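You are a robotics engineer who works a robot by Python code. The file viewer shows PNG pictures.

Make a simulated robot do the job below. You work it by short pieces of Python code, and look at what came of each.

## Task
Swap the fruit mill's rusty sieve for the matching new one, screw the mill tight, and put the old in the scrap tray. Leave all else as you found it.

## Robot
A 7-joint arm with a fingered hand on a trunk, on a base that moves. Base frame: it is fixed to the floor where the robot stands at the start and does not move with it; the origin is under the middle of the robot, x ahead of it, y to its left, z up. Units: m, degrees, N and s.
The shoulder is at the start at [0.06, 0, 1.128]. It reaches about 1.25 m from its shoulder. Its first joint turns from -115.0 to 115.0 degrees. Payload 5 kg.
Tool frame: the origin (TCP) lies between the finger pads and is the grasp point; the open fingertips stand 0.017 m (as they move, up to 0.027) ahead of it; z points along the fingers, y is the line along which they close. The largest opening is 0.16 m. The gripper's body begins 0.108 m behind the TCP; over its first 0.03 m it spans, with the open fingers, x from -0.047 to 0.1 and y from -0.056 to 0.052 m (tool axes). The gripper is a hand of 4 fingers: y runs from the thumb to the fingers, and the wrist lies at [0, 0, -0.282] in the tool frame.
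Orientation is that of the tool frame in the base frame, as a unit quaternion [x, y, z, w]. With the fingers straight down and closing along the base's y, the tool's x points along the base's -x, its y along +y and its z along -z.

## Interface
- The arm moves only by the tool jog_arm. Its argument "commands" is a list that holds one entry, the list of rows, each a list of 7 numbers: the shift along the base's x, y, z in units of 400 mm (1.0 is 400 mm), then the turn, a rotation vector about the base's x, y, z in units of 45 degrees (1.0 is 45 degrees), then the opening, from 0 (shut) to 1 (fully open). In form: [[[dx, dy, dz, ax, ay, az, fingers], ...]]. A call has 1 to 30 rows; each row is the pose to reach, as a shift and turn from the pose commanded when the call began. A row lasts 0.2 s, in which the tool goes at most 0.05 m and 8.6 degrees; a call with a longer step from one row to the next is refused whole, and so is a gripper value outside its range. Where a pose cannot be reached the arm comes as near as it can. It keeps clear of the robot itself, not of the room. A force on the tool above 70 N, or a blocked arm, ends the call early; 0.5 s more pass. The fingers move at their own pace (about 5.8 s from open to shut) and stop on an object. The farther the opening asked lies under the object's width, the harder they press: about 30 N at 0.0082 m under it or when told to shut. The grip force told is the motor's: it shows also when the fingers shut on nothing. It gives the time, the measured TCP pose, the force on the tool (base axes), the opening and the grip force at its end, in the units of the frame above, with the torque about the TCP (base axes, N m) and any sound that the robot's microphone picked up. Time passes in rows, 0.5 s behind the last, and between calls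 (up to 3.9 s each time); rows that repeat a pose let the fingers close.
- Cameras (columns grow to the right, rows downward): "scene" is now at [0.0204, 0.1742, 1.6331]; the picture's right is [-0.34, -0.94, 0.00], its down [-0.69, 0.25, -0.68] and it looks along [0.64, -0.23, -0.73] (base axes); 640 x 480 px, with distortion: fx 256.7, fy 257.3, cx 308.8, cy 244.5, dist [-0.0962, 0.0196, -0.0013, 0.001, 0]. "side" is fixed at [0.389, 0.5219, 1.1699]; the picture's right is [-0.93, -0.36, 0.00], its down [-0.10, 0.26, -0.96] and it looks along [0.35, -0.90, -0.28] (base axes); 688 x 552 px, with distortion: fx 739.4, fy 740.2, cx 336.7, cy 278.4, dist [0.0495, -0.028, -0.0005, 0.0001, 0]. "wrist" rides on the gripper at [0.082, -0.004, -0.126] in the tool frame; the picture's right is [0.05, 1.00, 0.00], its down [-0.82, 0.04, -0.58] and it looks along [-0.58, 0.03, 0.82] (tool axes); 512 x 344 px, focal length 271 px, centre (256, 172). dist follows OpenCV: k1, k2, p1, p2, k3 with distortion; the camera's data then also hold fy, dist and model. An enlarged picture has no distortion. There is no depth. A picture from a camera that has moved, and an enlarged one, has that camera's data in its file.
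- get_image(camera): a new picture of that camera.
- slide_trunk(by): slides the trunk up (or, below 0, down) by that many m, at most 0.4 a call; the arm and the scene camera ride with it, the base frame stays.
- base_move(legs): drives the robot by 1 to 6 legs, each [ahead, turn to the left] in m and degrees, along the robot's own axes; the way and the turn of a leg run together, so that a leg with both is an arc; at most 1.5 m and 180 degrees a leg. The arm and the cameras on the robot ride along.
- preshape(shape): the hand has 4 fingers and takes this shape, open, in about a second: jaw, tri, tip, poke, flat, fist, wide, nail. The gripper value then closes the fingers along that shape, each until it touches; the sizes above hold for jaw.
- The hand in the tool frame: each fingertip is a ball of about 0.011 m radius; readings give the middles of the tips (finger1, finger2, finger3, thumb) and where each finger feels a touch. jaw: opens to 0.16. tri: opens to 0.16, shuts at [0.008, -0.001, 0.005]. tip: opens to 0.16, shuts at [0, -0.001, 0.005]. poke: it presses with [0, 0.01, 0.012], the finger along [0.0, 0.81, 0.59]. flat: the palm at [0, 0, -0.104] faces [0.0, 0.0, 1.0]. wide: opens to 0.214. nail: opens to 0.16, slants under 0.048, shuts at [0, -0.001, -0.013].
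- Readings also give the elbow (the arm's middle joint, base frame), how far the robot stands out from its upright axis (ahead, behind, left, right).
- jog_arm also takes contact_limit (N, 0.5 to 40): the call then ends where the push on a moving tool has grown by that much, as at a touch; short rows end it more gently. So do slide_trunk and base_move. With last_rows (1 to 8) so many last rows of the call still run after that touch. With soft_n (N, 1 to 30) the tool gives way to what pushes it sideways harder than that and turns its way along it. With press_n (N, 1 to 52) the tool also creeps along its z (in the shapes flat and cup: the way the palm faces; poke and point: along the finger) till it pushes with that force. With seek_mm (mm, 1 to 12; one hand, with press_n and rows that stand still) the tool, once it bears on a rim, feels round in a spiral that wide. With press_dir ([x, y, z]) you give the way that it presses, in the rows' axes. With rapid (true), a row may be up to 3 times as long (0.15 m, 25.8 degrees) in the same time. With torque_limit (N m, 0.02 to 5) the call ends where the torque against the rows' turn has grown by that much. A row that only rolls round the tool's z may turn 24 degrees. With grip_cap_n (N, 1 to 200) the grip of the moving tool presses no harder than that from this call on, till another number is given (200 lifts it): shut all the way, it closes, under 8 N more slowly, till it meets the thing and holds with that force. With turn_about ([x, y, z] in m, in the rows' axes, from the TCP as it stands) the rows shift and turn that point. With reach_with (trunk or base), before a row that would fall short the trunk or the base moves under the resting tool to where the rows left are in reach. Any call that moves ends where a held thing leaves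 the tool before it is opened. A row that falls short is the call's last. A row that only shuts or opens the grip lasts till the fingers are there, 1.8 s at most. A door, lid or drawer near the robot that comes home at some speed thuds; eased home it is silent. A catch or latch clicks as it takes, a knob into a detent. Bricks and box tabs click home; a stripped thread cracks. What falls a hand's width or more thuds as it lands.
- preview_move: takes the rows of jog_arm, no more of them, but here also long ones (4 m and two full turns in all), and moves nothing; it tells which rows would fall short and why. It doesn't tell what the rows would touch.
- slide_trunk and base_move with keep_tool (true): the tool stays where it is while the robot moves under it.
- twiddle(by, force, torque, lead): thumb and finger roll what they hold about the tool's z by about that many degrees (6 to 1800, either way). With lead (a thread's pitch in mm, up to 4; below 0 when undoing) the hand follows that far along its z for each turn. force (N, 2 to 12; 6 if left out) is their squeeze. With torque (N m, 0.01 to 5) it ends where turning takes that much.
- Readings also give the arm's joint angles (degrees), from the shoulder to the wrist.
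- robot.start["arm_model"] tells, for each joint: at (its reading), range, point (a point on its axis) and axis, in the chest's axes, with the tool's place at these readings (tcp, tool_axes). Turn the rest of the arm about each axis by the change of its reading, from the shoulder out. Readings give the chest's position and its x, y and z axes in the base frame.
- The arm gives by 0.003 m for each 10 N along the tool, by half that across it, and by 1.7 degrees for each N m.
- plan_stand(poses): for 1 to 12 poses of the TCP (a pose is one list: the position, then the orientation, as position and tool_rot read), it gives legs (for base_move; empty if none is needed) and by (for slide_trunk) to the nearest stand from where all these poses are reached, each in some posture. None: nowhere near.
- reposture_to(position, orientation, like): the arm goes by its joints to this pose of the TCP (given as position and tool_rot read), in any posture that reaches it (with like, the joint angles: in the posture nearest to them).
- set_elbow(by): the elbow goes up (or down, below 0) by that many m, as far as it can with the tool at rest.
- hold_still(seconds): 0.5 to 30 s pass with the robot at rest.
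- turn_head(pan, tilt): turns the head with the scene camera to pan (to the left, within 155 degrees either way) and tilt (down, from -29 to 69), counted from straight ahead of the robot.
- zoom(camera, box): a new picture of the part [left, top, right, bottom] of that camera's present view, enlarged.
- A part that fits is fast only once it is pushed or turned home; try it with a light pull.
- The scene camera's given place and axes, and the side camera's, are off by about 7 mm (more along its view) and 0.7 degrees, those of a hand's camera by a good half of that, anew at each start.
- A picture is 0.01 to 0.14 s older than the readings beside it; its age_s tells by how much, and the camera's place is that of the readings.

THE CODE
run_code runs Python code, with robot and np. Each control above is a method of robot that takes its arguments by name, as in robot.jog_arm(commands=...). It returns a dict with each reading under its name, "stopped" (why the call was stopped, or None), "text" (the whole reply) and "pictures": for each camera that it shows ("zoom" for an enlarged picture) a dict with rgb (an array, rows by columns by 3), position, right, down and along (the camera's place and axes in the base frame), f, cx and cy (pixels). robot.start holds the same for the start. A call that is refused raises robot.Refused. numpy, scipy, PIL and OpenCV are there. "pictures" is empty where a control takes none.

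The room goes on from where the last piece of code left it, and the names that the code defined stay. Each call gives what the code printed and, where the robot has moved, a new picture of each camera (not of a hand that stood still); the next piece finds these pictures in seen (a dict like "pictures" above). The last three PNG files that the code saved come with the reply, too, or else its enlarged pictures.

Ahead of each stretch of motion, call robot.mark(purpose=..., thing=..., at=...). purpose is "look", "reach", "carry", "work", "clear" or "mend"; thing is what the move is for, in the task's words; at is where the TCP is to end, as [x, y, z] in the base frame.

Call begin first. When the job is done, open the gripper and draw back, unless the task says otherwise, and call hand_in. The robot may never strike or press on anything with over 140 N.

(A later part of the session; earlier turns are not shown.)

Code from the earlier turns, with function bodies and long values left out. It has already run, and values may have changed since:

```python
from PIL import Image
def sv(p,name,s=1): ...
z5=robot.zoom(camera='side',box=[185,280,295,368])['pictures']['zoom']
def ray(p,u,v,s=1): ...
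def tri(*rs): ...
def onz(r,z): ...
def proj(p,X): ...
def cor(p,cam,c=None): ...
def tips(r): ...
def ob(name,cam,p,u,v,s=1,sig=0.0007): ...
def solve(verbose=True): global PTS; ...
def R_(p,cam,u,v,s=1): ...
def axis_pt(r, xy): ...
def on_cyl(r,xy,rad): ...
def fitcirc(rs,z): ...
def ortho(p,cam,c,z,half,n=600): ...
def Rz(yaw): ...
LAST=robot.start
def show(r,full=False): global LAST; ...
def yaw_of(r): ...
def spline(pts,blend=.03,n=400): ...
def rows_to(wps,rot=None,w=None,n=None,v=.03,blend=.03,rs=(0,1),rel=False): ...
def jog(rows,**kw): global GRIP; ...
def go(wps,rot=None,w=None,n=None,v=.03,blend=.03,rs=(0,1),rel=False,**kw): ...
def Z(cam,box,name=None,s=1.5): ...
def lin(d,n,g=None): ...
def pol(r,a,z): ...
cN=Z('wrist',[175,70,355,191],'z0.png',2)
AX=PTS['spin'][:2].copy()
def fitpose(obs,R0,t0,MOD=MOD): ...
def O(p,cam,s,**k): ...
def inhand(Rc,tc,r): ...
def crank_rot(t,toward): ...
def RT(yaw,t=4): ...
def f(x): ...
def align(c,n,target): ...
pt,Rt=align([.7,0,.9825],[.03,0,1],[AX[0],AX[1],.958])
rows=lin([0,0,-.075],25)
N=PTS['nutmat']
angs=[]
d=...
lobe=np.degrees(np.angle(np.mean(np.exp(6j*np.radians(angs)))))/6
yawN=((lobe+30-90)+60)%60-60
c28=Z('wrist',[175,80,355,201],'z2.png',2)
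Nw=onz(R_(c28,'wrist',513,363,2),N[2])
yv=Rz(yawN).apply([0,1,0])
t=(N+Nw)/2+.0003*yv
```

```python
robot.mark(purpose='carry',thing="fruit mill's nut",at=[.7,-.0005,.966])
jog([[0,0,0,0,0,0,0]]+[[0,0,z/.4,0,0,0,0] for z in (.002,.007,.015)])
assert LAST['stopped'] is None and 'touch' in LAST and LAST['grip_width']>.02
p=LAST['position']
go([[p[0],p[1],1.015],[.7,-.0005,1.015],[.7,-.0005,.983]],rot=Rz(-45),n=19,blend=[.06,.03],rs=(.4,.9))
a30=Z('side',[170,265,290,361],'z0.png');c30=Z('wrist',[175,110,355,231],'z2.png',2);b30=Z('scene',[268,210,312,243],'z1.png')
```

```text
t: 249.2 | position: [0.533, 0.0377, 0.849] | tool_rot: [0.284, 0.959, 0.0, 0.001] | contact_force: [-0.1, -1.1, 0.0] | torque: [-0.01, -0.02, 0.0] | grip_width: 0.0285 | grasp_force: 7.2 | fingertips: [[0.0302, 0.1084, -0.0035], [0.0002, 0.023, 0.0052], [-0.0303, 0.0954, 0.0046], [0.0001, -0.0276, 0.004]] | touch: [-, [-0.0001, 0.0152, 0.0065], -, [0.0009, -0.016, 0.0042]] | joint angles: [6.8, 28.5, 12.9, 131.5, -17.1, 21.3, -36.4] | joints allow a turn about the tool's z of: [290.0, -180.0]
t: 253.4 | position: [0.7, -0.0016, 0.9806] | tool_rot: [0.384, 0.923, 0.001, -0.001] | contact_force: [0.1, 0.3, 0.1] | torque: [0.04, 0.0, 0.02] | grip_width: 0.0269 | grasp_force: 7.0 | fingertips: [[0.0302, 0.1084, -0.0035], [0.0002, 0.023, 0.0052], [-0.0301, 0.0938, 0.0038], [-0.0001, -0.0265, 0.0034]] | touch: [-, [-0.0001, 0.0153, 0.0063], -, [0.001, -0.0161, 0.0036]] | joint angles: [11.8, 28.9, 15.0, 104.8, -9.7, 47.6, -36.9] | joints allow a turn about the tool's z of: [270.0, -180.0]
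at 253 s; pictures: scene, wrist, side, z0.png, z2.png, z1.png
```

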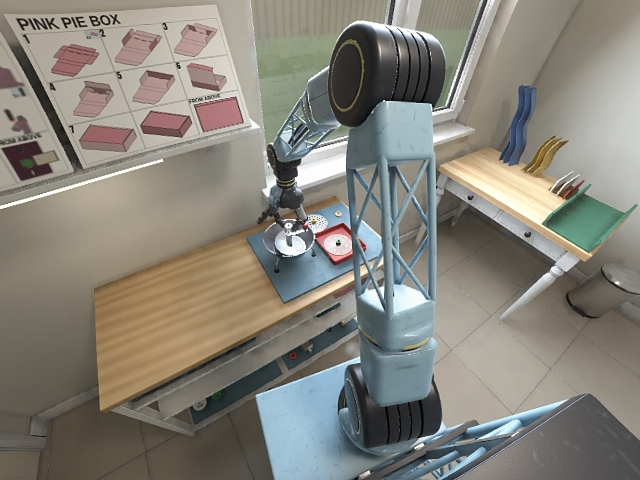

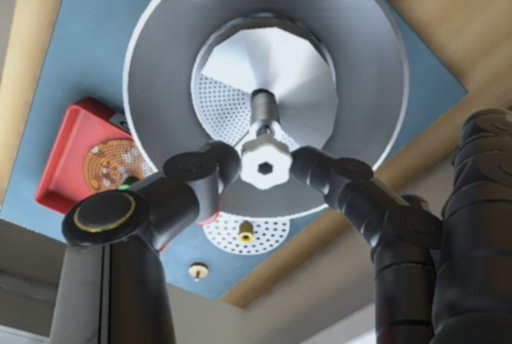

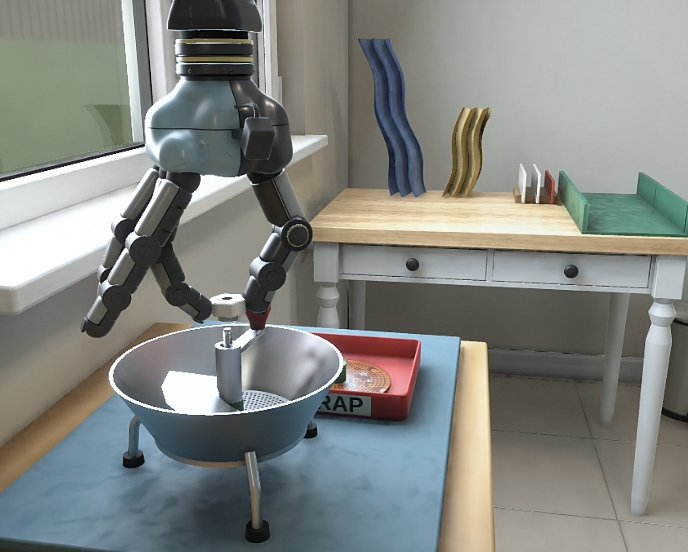

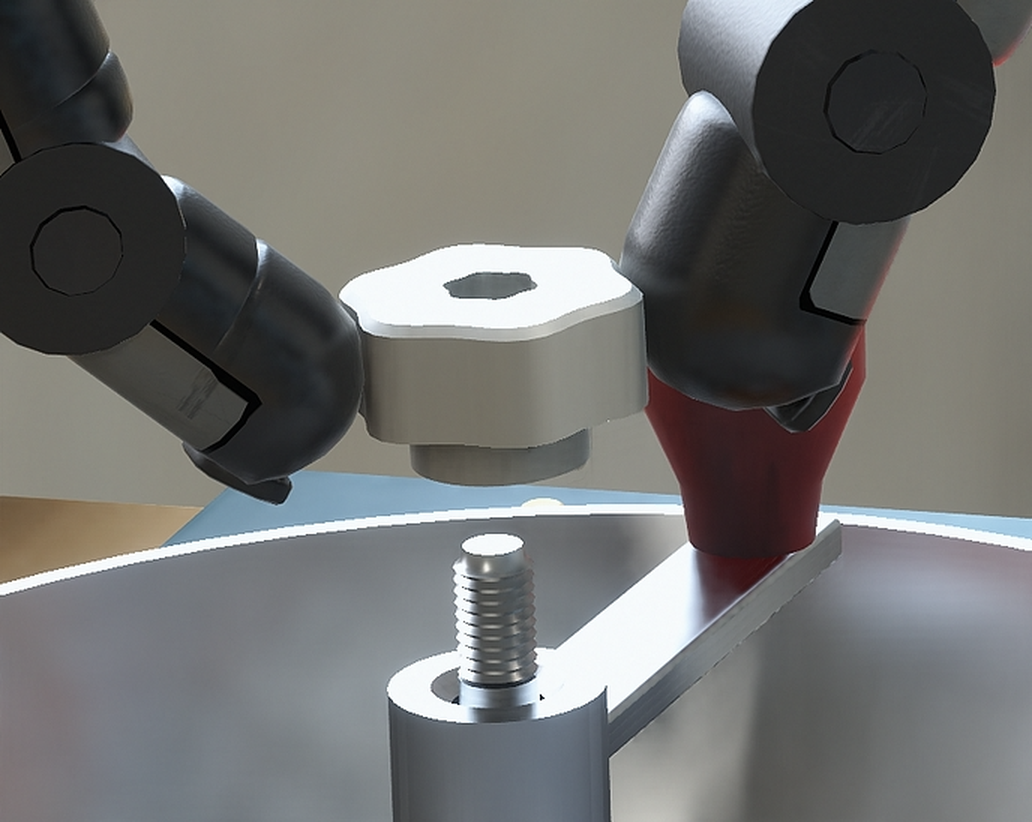

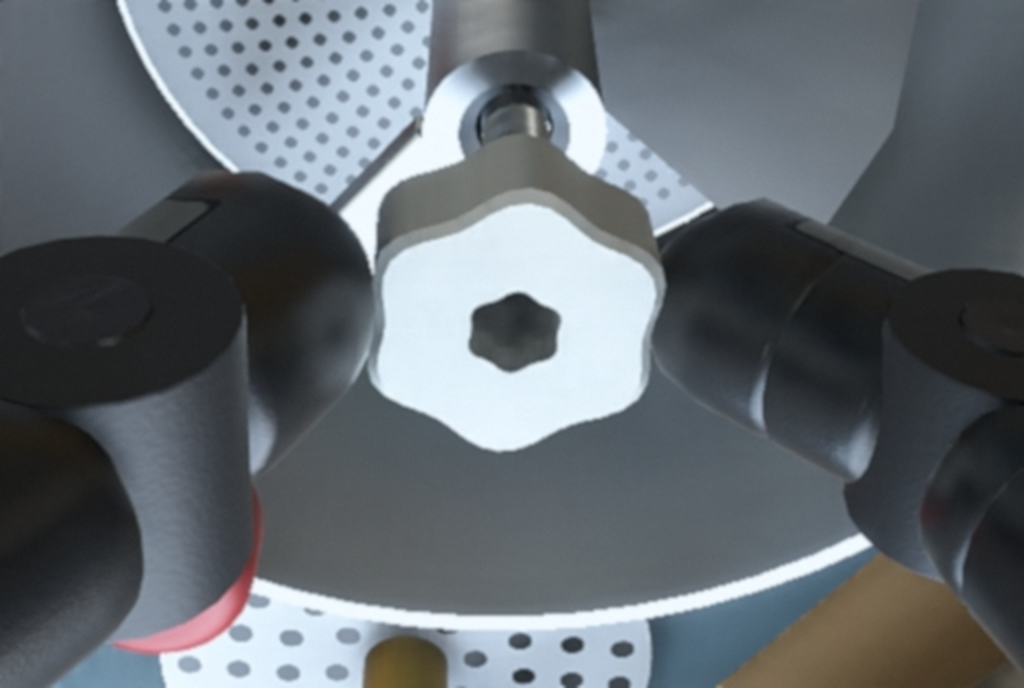

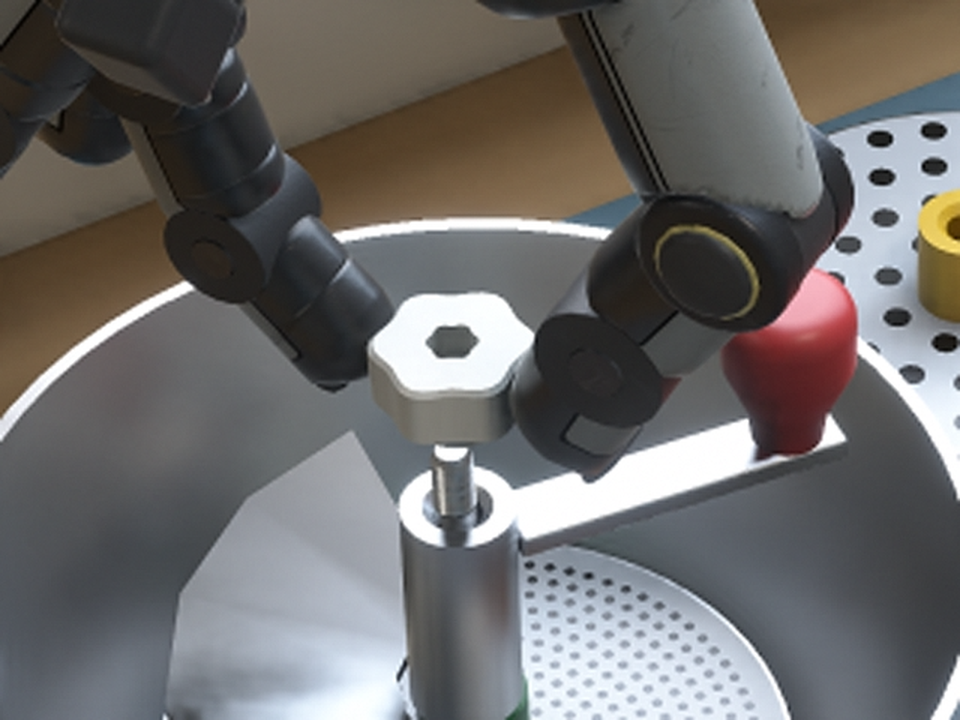

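```python
top,e=tri(R_(a30,'side',490,285,1.5),R_(b30,'scene',451,342,1.5),R_(c30,'wrist',515,333,2));print(top,e)
print(tri(R_(a30,'side',490,285,1.5),R_(b30,'scene',451,342,1.5)),tri(R_(a30,'side',492,544,1.5),R_(b30,'scene',452,449,1.5)))
print('bottom',axis_pt(R_(a30,'side',500,460,1.5),AX),'top',axis_pt(R_(a30,'side',490,285,1.5),AX),'spin',axis_pt(R_(a30,'side',492,544,1.5),AX))
```

```text
[ 0.7002 -0.0026  0.9797] [0.0003, 0.0004, 0.0005]
(array([ 0.6997, -0.0024,  0.9799]), [0.0001, 0.0001]) (array([ 0.7002, -0.0013,  0.9529]), [0.0, 0.0])
bottom (np.float64(0.962), -0.001) top (np.float64(0.9803), -0.0008) spin (np.float64(0.9532), 0.0001)
at 253 s; pictures: none, as the robot has not moved
```

```python
rows=lin([0,0,-.021],13)
for i,q in enumerate(rows): k=min(1,(i+1)/2);q[0]=.0005*k/.4;q[1]=.0011*k/.4
jog(rows,contact_limit=2.5)
a31=Z('side',[170,280,290,376],'z0.png');c31=Z('wrist',[175,110,355,231],'z2.png',2);b31=Z('scene',[268,210,312,243],'z1.png')
```

```text
t: 256.6 | position: [0.7014, -0.0013, 0.9622] | tool_rot: [0.384, 0.923, 0.001, -0.001] | contact_force: [-2.1, 0.6, 2.0] | torque: [0.01, -0.03, -0.01] | grip_width: 0.0268 | grasp_force: 6.8 | fingertips: [[0.0302, 0.1084, -0.0035], [0.0002, 0.023, 0.0052], [-0.0301, 0.0938, 0.0038], [-0.0001, -0.0265, 0.0034]] | touch: [-, [0.0, 0.0146, 0.0057], -, [0.0013, -0.0156, 0.0043]] | joint angles: [11.4, 30.2, 14.6, 105.3, -10.1, 45.7, -36.4] | joints allow a turn about the tool's z of: [270.0, -180.0] | stopped in row 13: the force on the tool changed by as much as was asked; the commanded pose now lies on the row's line, as far along as the tool got
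at 257 s; pictures: scene, wrist, side, z0.png, z2.png, z1.png
```

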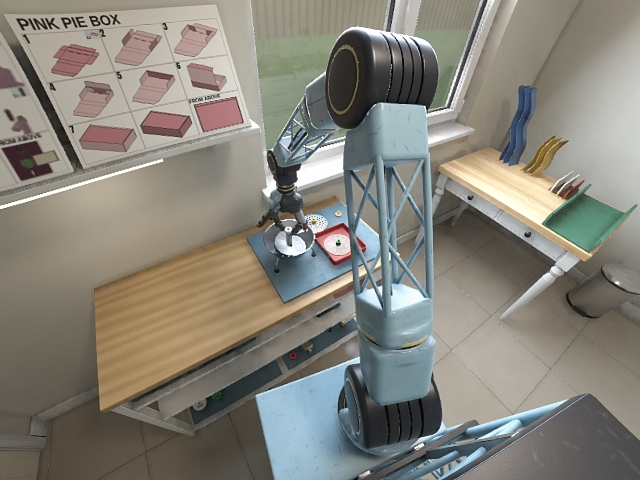

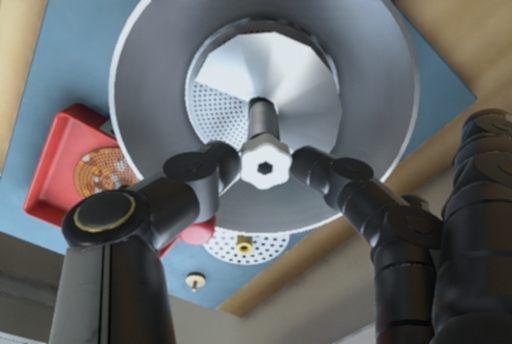

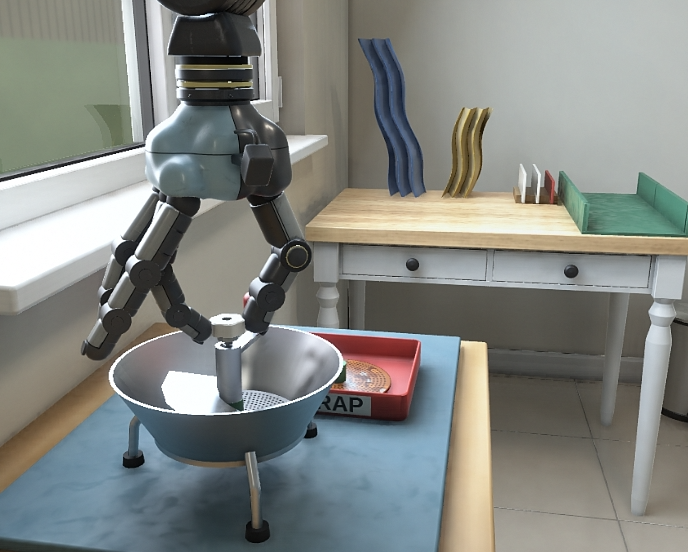

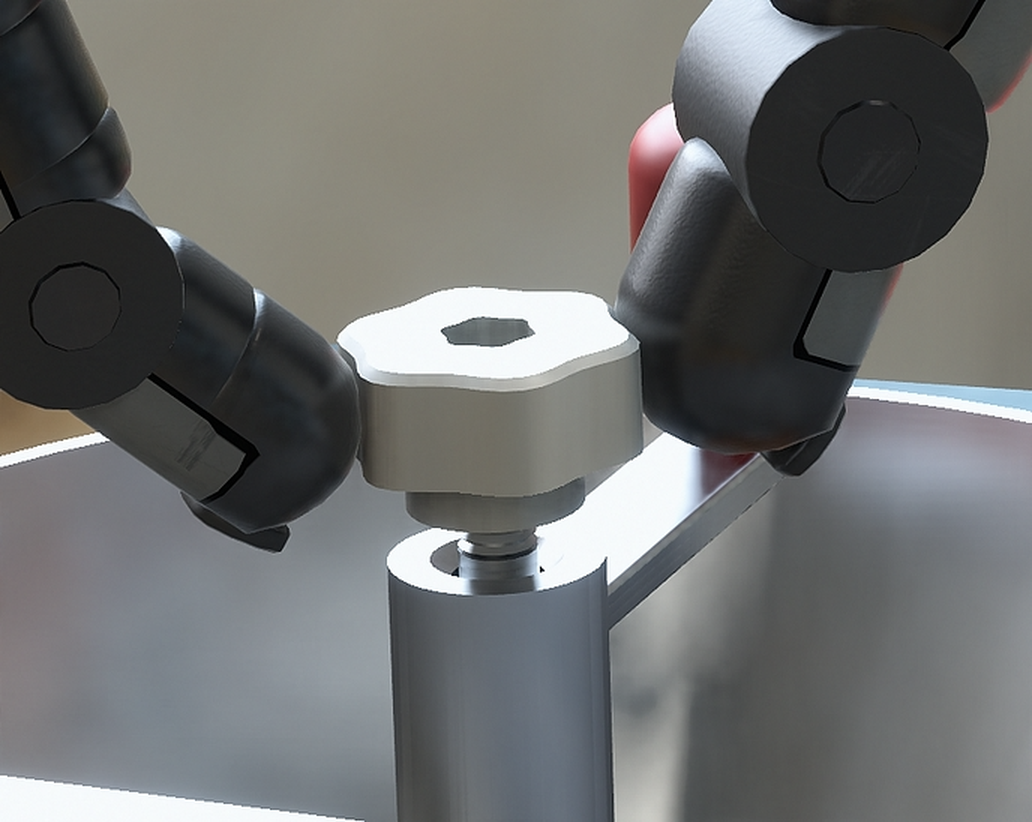

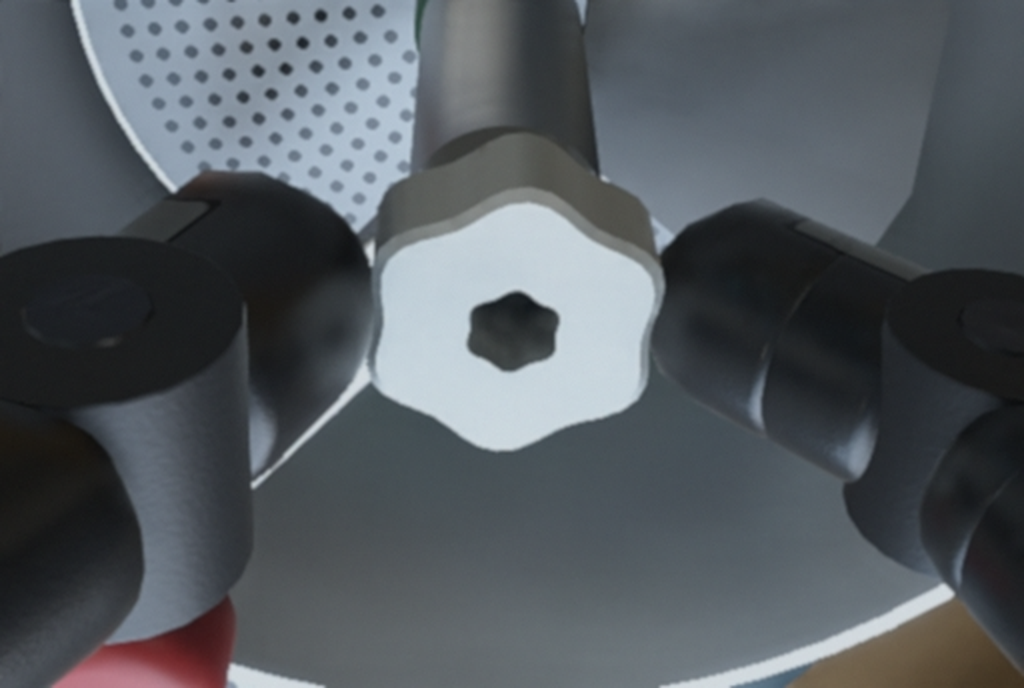

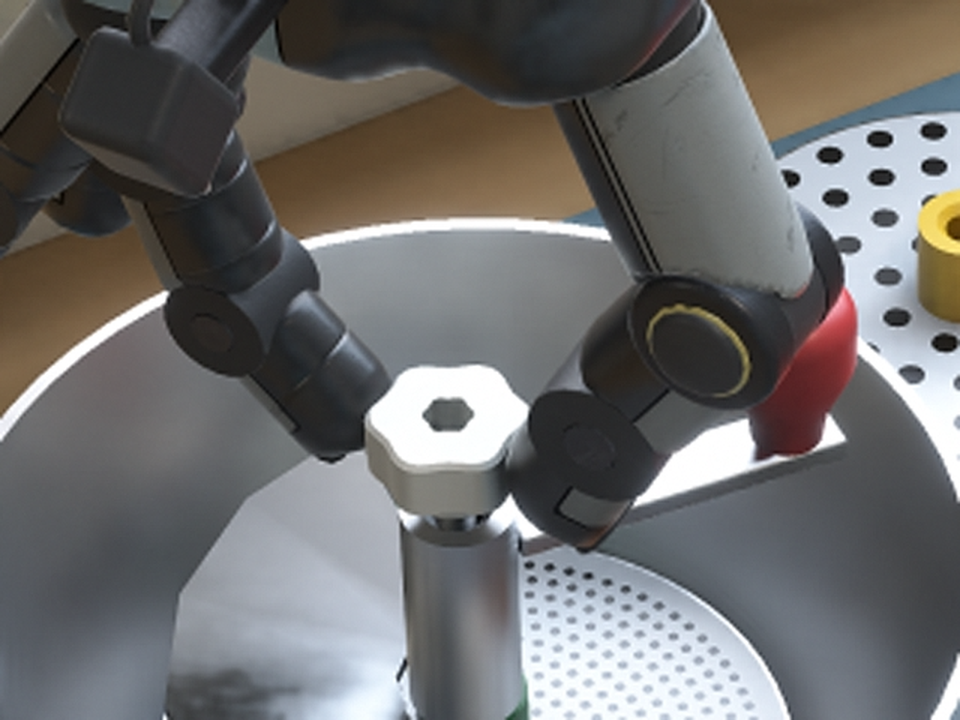

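```python
robot.mark(purpose='work',thing="fruit mill's nut",at=[.7,-.0007,.961])
show(robot.twiddle(by=400,force=6,lead=1.25))
a32=Z('side',[170,280,290,376],'z0.png');c32=Z('wrist',[175,110,355,231],'z2.png',2)
```

```text
t: 274.2 | position: [0.7007, 0.0013, 0.9615] | tool_rot: [0.737, -0.676, -0.001, -0.003] | contact_force: [-0.5, -0.4, -0.8] | mean force: [0.21, 0.26, 0.16] | torque: [0.0, 0.0, -0.05] | grip_width: 0.0356 | grasp_force: 0.1 | fingertips: [[0.0301, 0.1224, -0.012], [-0.0001, 0.0291, 0.0065], [-0.0297, 0.1215, -0.0134], [0.0002, -0.0308, 0.0042]] | joint angles: [-32.2, 36.8, -43.4, 105.5, 32.6, 50.9, 148.2] | fingers rolled: 400.0 | strokes: 3
at 274 s; pictures: scene, wrist, side, z0.png, z2.png
```

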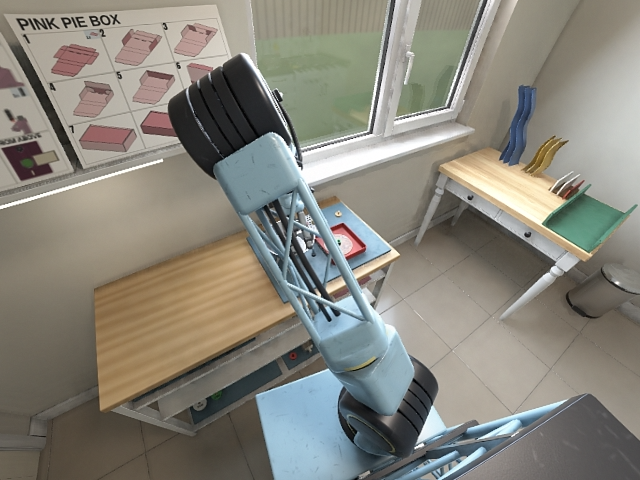

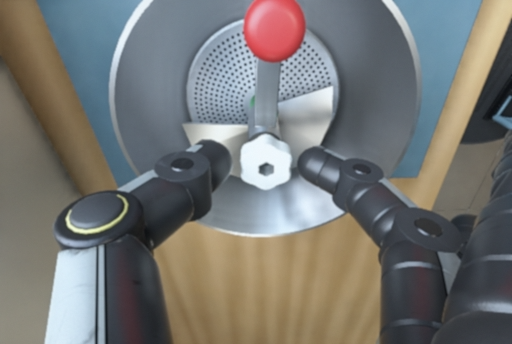

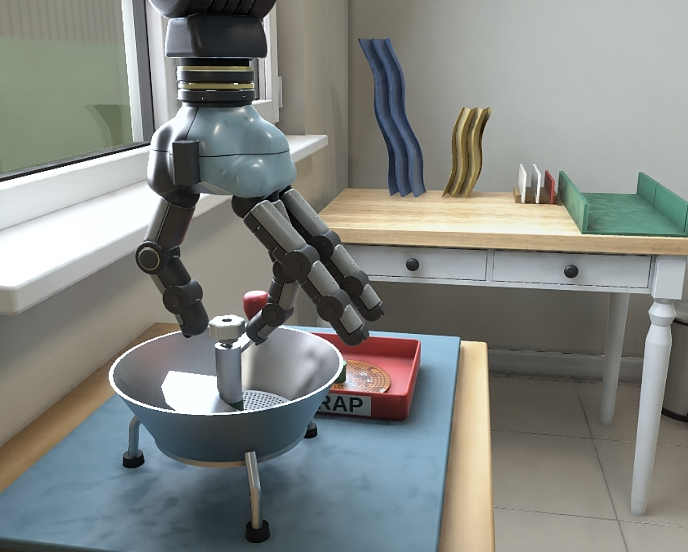

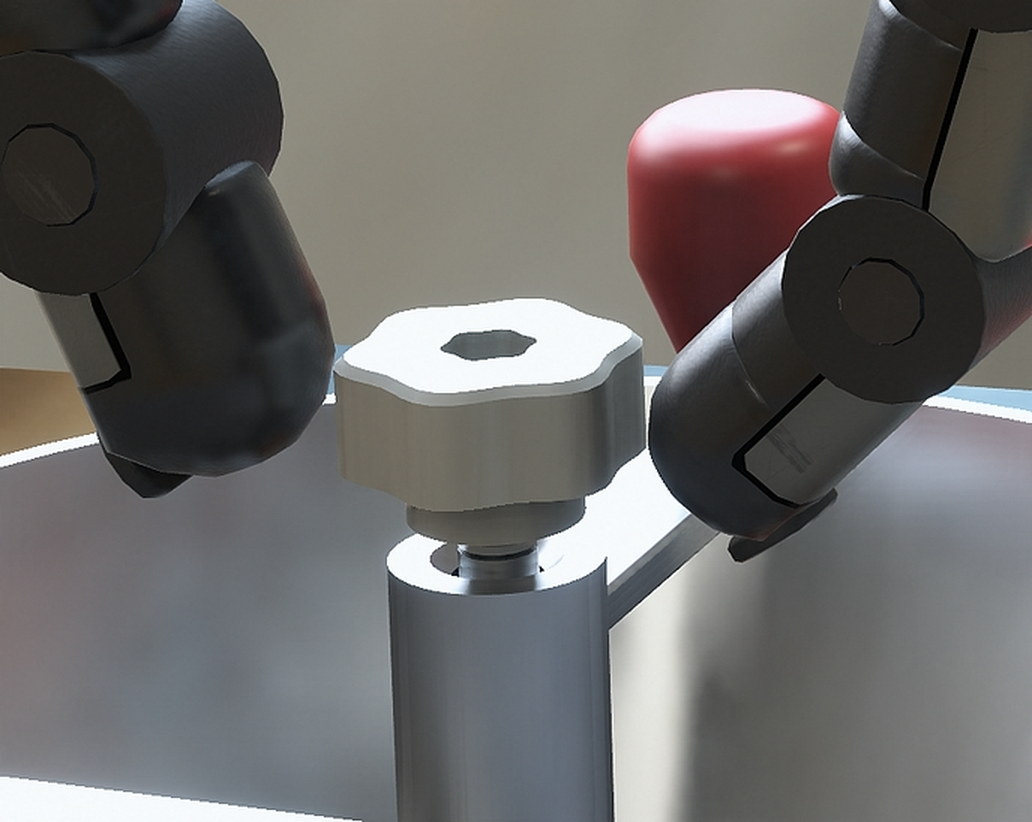

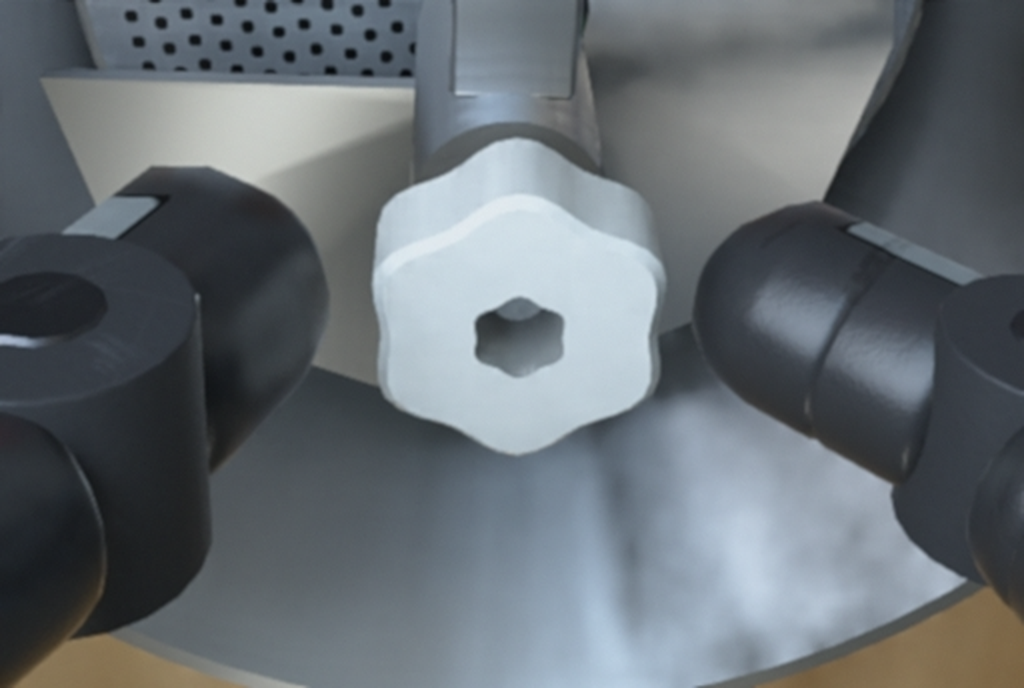

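```python
robot.mark(purpose='work',thing="fruit mill's nut",at=[.7,-.0007,.955])
go([[.6998,-.0002,.9588]],n=1)
show(robot.twiddle(by=1400,force=8,torque=.4,lead=1.25))
print(yaw_of(LAST))
a33=Z('side',[170,280,290,376],'z0.png');c33=Z('wrist',[175,110,355,231],'z2.png',2)
```

```text
t: 274.9 | position: [0.7003, -0.002, 0.9594] | tool_rot: [0.737, -0.676, -0.001, -0.003] | contact_force: [-0.2, -0.8, 1.2] | torque: [0.01, -0.01, 0.02] | grip_width: 0.0251 | grasp_force: 6.2 | fingertips: [[0.0301, 0.1224, -0.012], [-0.0003, 0.0247, 0.0066], [-0.03, 0.125, -0.0147], [0.0004, -0.0269, 0.0049]] | touch: [-, [-0.0013, 0.0151, 0.0072], -, [-0.0026, -0.0158, 0.005]] | joint angles: [-31.9, 36.8, -43.3, 105.6, 32.7, 50.7, 147.9] | joints allow a turn about the tool's z of: [50.0, -360.0]
t: 339.1 | position: [0.6999, -0.0007, 0.9534] | tool_rot: [-0.529, 0.849, 0.009, 0.007] | contact_force: [0.7, 0.7, -0.1] | mean force: [1.16, 1.32, 0.39] | torque: [0.01, -0.01, -0.04] | grip_width: 0.0363 | grasp_force: 0.1 | fingertips: [[0.0301, 0.1224, -0.012], [-0.0003, 0.0296, 0.0067], [-0.0303, 0.1236, -0.0144], [0.0001, -0.0303, 0.0044]] | joint angles: [-36.9, 40.8, -51.2, 105.9, 41.0, 53.6, 172.5] | fingers rolled: 1110.0 | strokes: 7
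[ 0.451  -1.2257 63.8481]
at 339 s; pictures: scene, wrist, side, z0.png, z2.png
```

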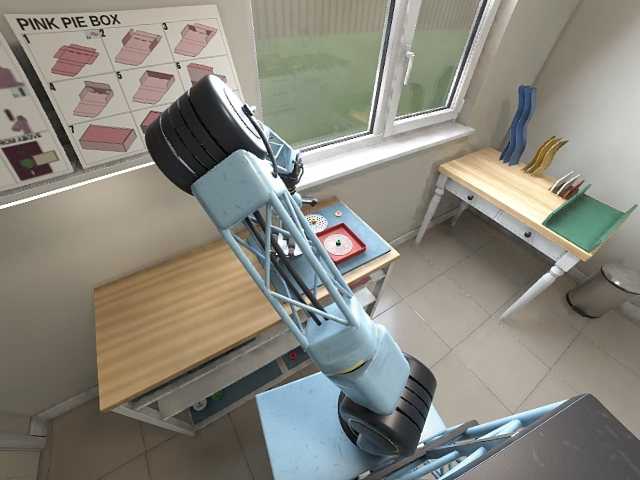

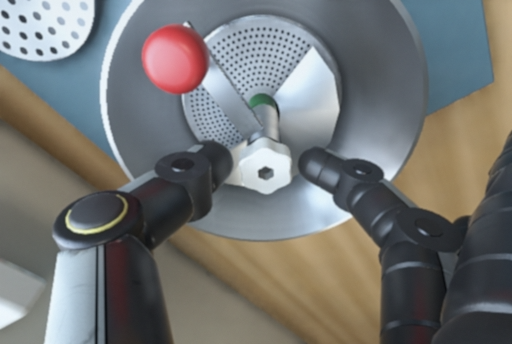

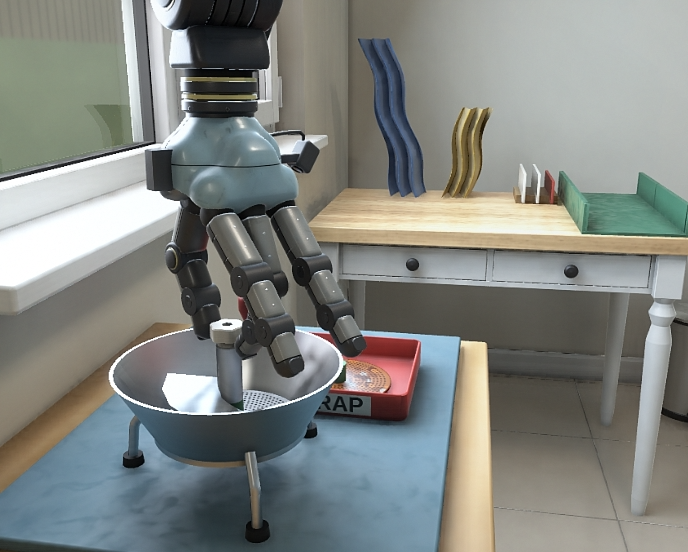

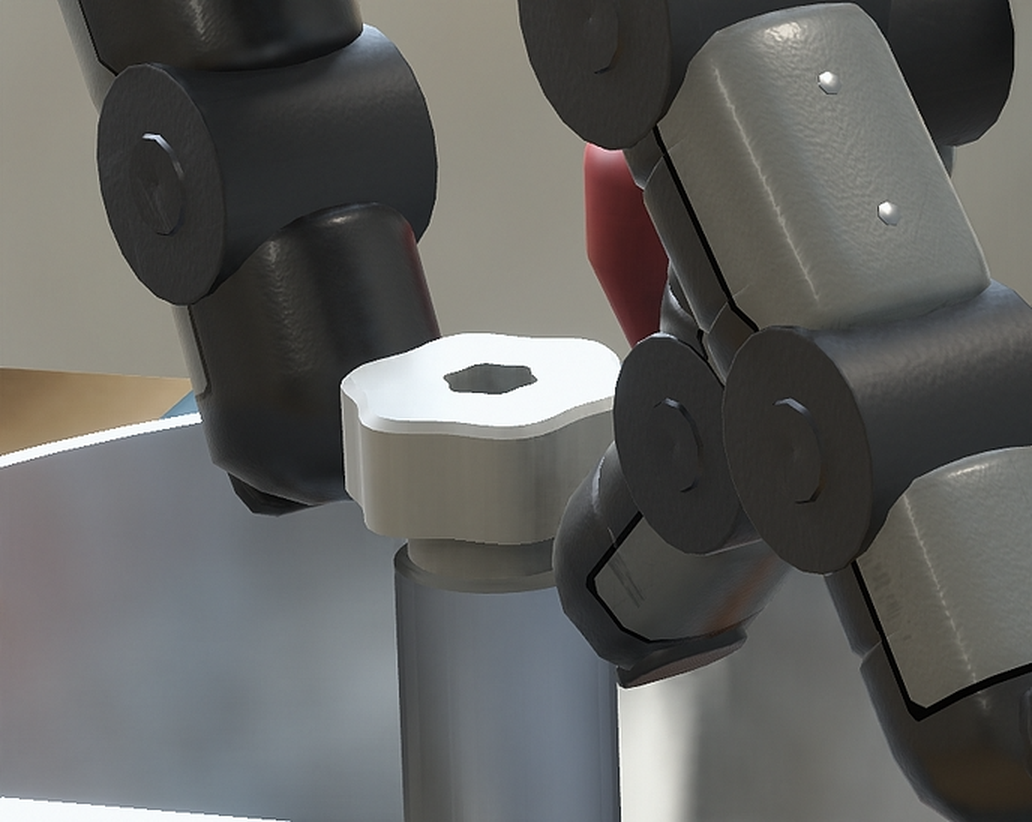

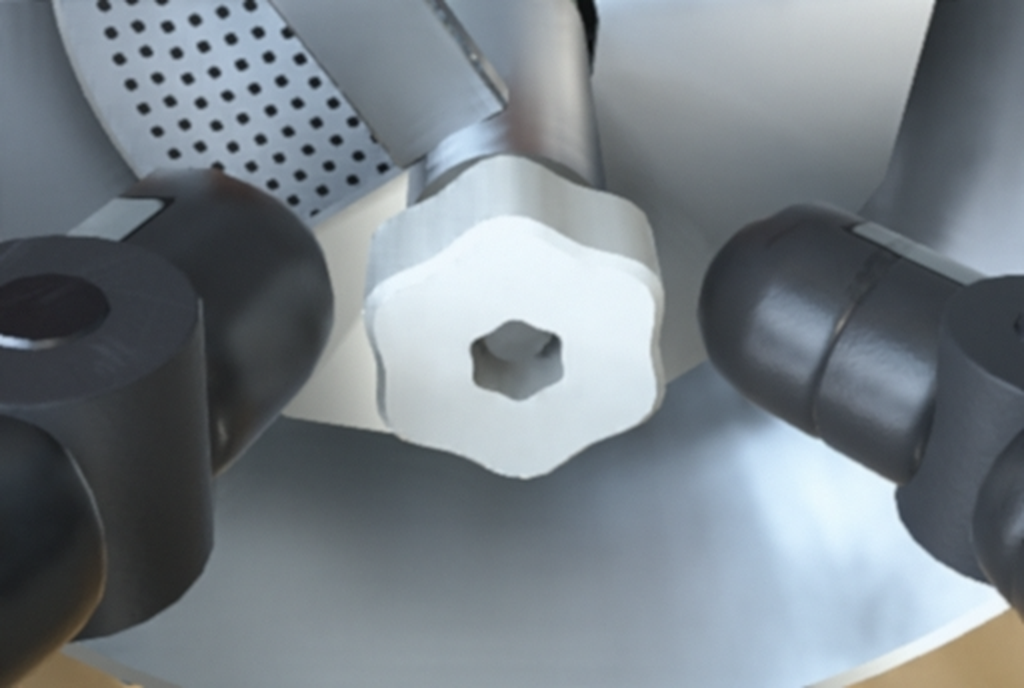

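```python
print(LAST['stopped']);print(LAST['text'])
a34=Z('side',[90,270,370,550],'z0.png',1.5)
a35=Z('side',[185,280,295,368])
Image.fromarray(np.hstack([z5['rgb'],a35['rgb']]).astype(np.uint8)).save('z1.png')
```

```text
None
t: 339.1
position: [0.6999, -0.0007, 0.9534]
tool_rot: [-0.529, 0.849, 0.009, 0.007]
contact_force: [0.7, 0.7, -0.1]
mean force: [1.16, 1.32, 0.39]
torque: [0.01, -0.01, -0.04]
grip_width: 0.0363
grasp_force: 0.1
shape: tip
fingertips: [[0.0301, 0.1224, -0.012], [-0.0003, 0.0296, 0.0067], [-0.0303, 0.1236, -0.0144], [0.0001, -0.0303, 0.0044]]
joint angles: [-36.9, 40.8, -51.2, 105.9, 41.0, 53.6, 172.5]
elbow: [0.3573, 0.1849, 1.4885]
trunk travel left (down, up): [-0.48, 0.51]
robot x, y, heading: [0.0033, 0.0036, 0.1]
stands out: [0.781, 0.31, 0.35, 0.35]
chest position: [-0.0014, 0.0007, 1.1255]
chest axes: [[1.0, 0.0, -0.0001], [0.0, 1.0, -0.0001], [0.0001, 0.0001, 1.0]]
head pan, tilt: [-19.8, 46.9]
fingers rolled: 1110.0
strokes: 7
at 339 s; pictures: z0.png, z1.png
```

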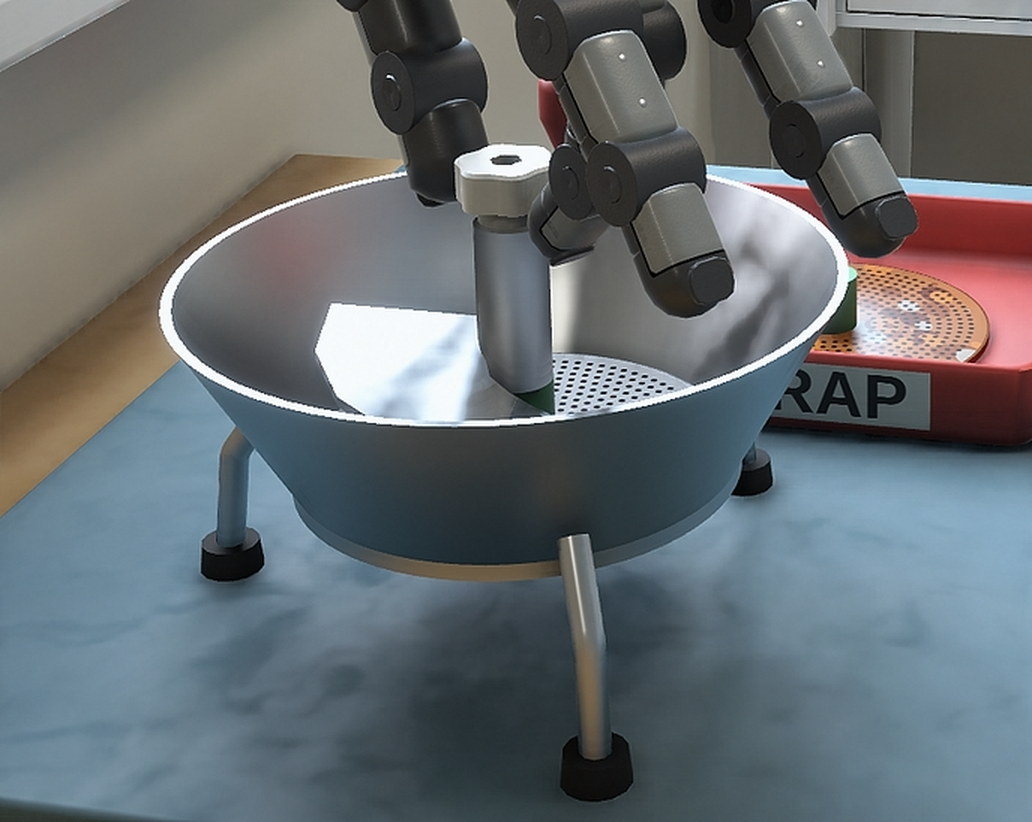

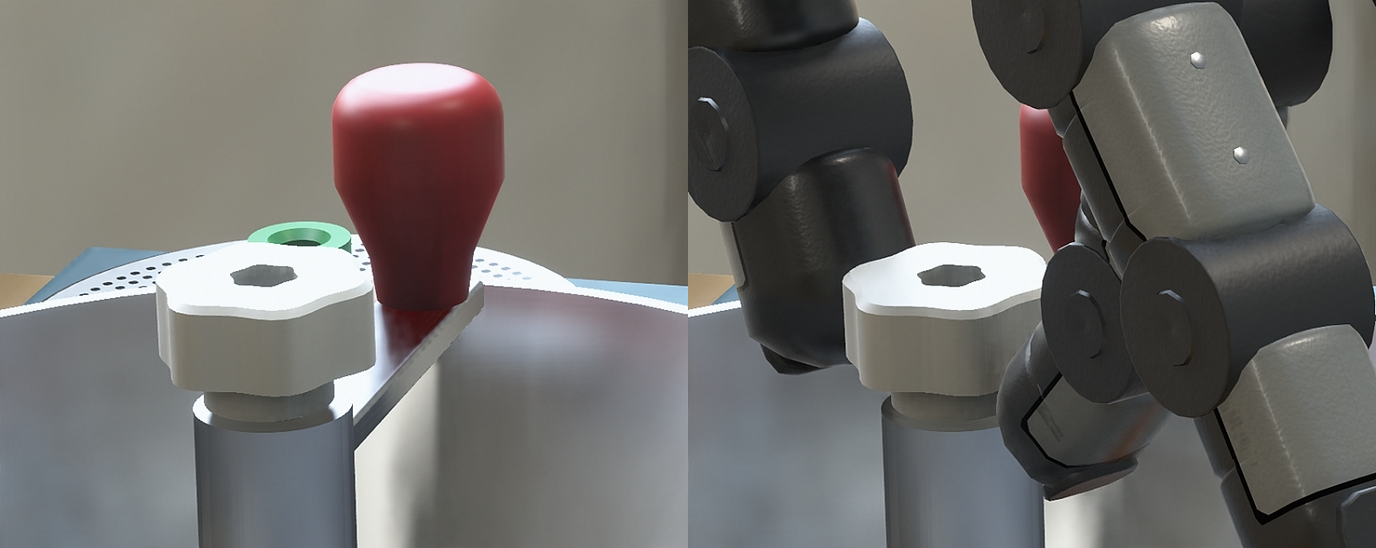

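```python
GRIP=.0365/.16
robot.mark(purpose='work',thing="fruit mill's nut",at=[.6997,-.0007,.954])
go([[.6995,-.0008,.954]],rot=Rz(130),n=13)
print(yaw_of(LAST))
jog([[0,0,0,0,0,0,0]],grip_cap_n=25)
jog([[0,0,0,0,0,-1.5*i/45,0] for i in range(1,15)],torque_limit=.45)
print(yaw_of(LAST))
a36=Z('side',[170,280,290,376],'z0.png');c36=Z('wrist',[175,110,355,231],'z2.png',2)
```

```text
t: 342.0 | position: [0.6995, -0.0001, 0.9538] | tool_rot: [0.906, -0.424, 0.001, -0.001] | contact_force: [-0.2, 0.3, 0.4] | torque: [-0.01, 0.0, -0.01] | grip_width: 0.0364 | grasp_force: 0.1 | fingertips: [[0.0294, 0.1223, -0.0121], [-0.0003, 0.0296, 0.0067], [-0.0305, 0.1254, -0.0147], [0.0001, -0.0303, 0.0044]] | joint angles: [-29.3, 35.8, -39.0, 105.8, 29.6, 48.8, 115.6] | joints allow a turn about the tool's z of: [80.0, -360.0]
[ -0.1523   0.0552 129.8416]
t: 344.0 | position: [0.7004, -0.0002, 0.9526] | tool_rot: [0.905, -0.424, 0.0, -0.001] | contact_force: [-0.3, 0.4, 0.9] | mean force: [-0.2, -0.08, 0.0] | torque: [-0.04, 0.06, -0.05] | grip_width: 0.0263 | grasp_force: 24.7 | fingertips: [[0.0305, 0.096, 0.0041], [-0.0004, 0.0229, 0.0062], [-0.0298, 0.0978, 0.0027], [0.0004, -0.0247, 0.0024]] | touch: [-, [0.0009, 0.0156, 0.0056], -, [-0.0001, -0.0157, 0.0029]] | joint angles: [-29.4, 35.9, -39.1, 105.8, 29.6, 48.9, 115.8] | joints allow a turn about the tool's z of: [80.0, -360.0]
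t: 347.2 | position: [0.7004, -0.0004, 0.9526] | tool_rot: [0.814, -0.581, 0.0, 0.0] | contact_force: [1.4, -1.4, 0.0] | torque: [-0.02, 0.02, 0.11] | grip_width: 0.0241 | grasp_force: 24.7 | fingertips: [[0.0296, 0.0938, 0.0053], [-0.0003, 0.0211, 0.0054], [-0.0304, 0.0948, 0.005], [0.0, -0.0227, 0.0028]] | touch: [-, [0.0003, 0.0136, 0.0058], -, [-0.001, -0.0143, 0.0034]] | joint angles: [-32.7, 37.6, -43.9, 105.9, 33.5, 50.1, 133.5] | joints allow a turn about the tool's z of: [60.0, -360.0]
[  0.       0.     108.9646]
at 347 s; pictures: scene, wrist, side, z0.png, z2.png
```

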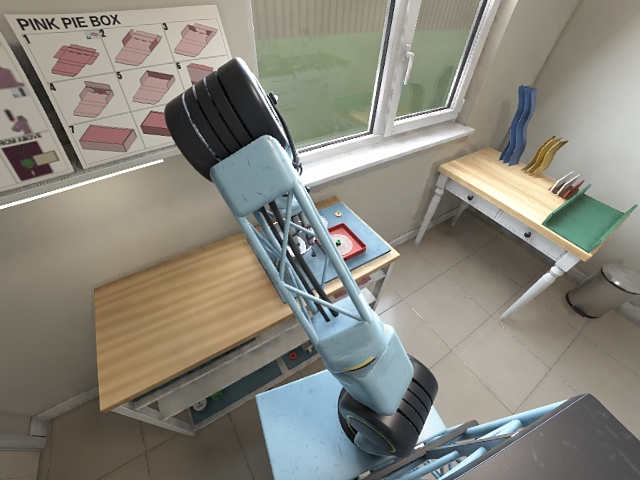

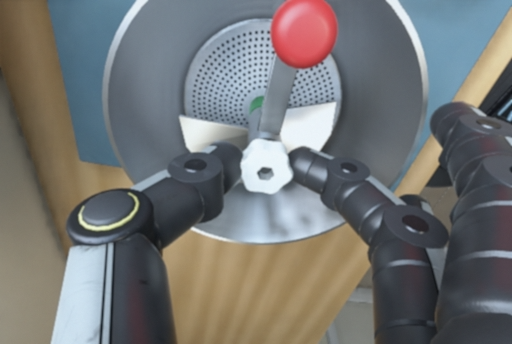

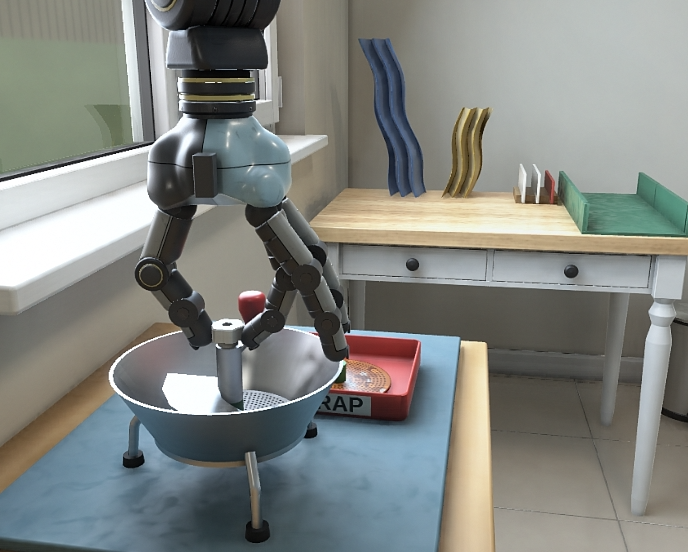

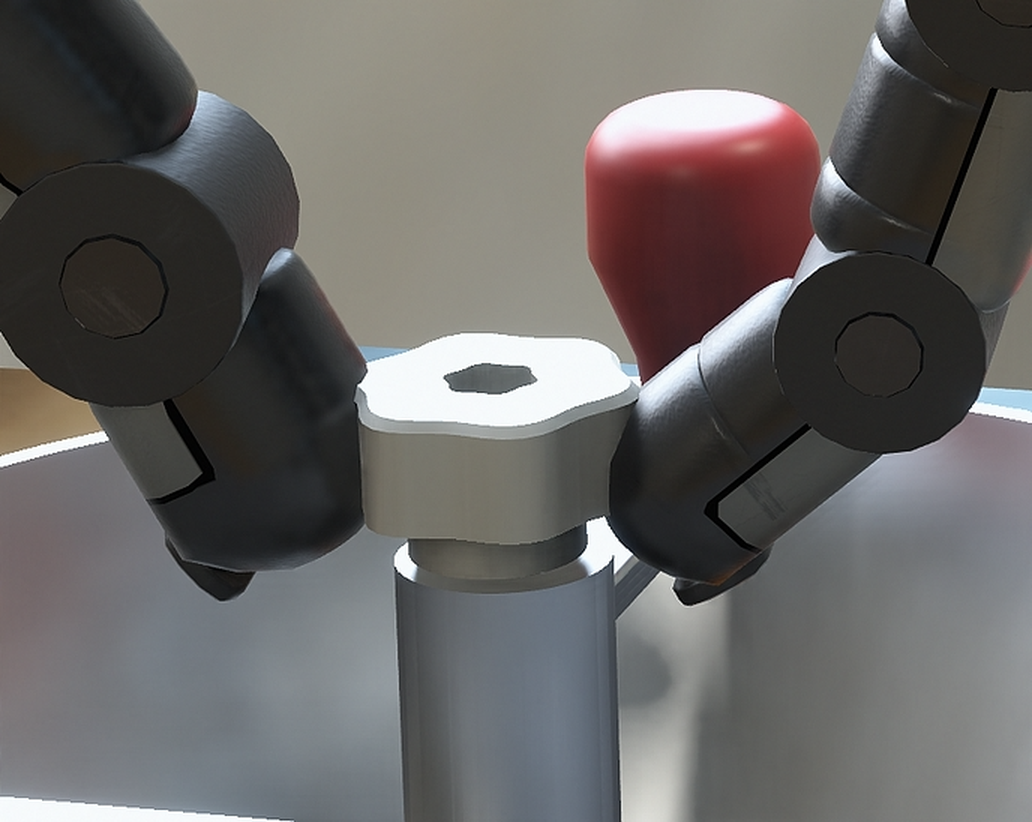

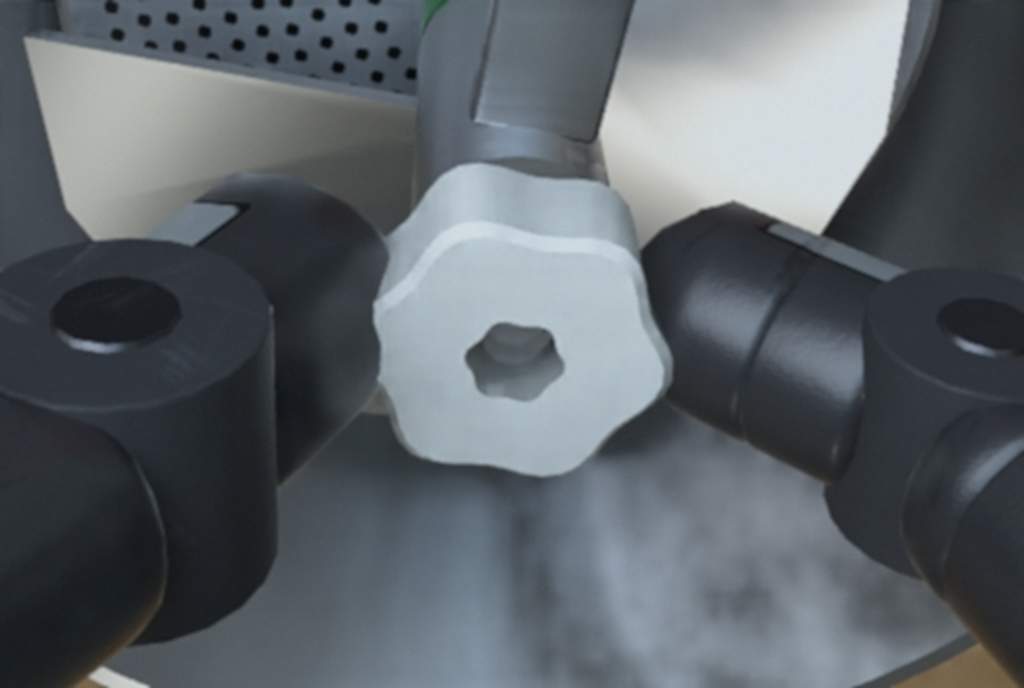

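```python
jog([[0,0,0,0,0,-2*i/45,0] for i in range(1,13)],torque_limit=.35)
print(yaw_of(LAST))
a37=Z('side',[170,280,290,376],'z0.png');c37=Z('wrist',[175,110,355,231],'z2.png',2)
```

```text
t: 351.2 | position: [0.6982, 0.0001, 0.9552] | tool_rot: [-0.705, 0.709, 0.0, -0.002] | contact_force: [-1.1, 0.5, -0.1] | torque: [-0.02, 0.01, 0.35] | grip_width: 0.0243 | grasp_force: 24.8 | fingertips: [[0.0296, 0.0938, 0.0053], [0.0001, 0.0208, 0.0056], [-0.0304, 0.0948, 0.005], [0.0, -0.0227, 0.0028]] | touch: [-, [-0.0014, 0.014, 0.0068], -, [0.0014, -0.0136, 0.0031]] | joint angles: [-35.6, 39.5, -48.3, 105.7, 36.9, 52.0, 150.1] | joints allow a turn about the tool's z of: [40.0, -360.0] | stopped in row 12: the torque grew by the amount asked; the commanded pose is now the measured one
[ 0.1616  0.1625 89.6761]
at 351 s; pictures: scene, wrist, side, z0.png, z2.png
```

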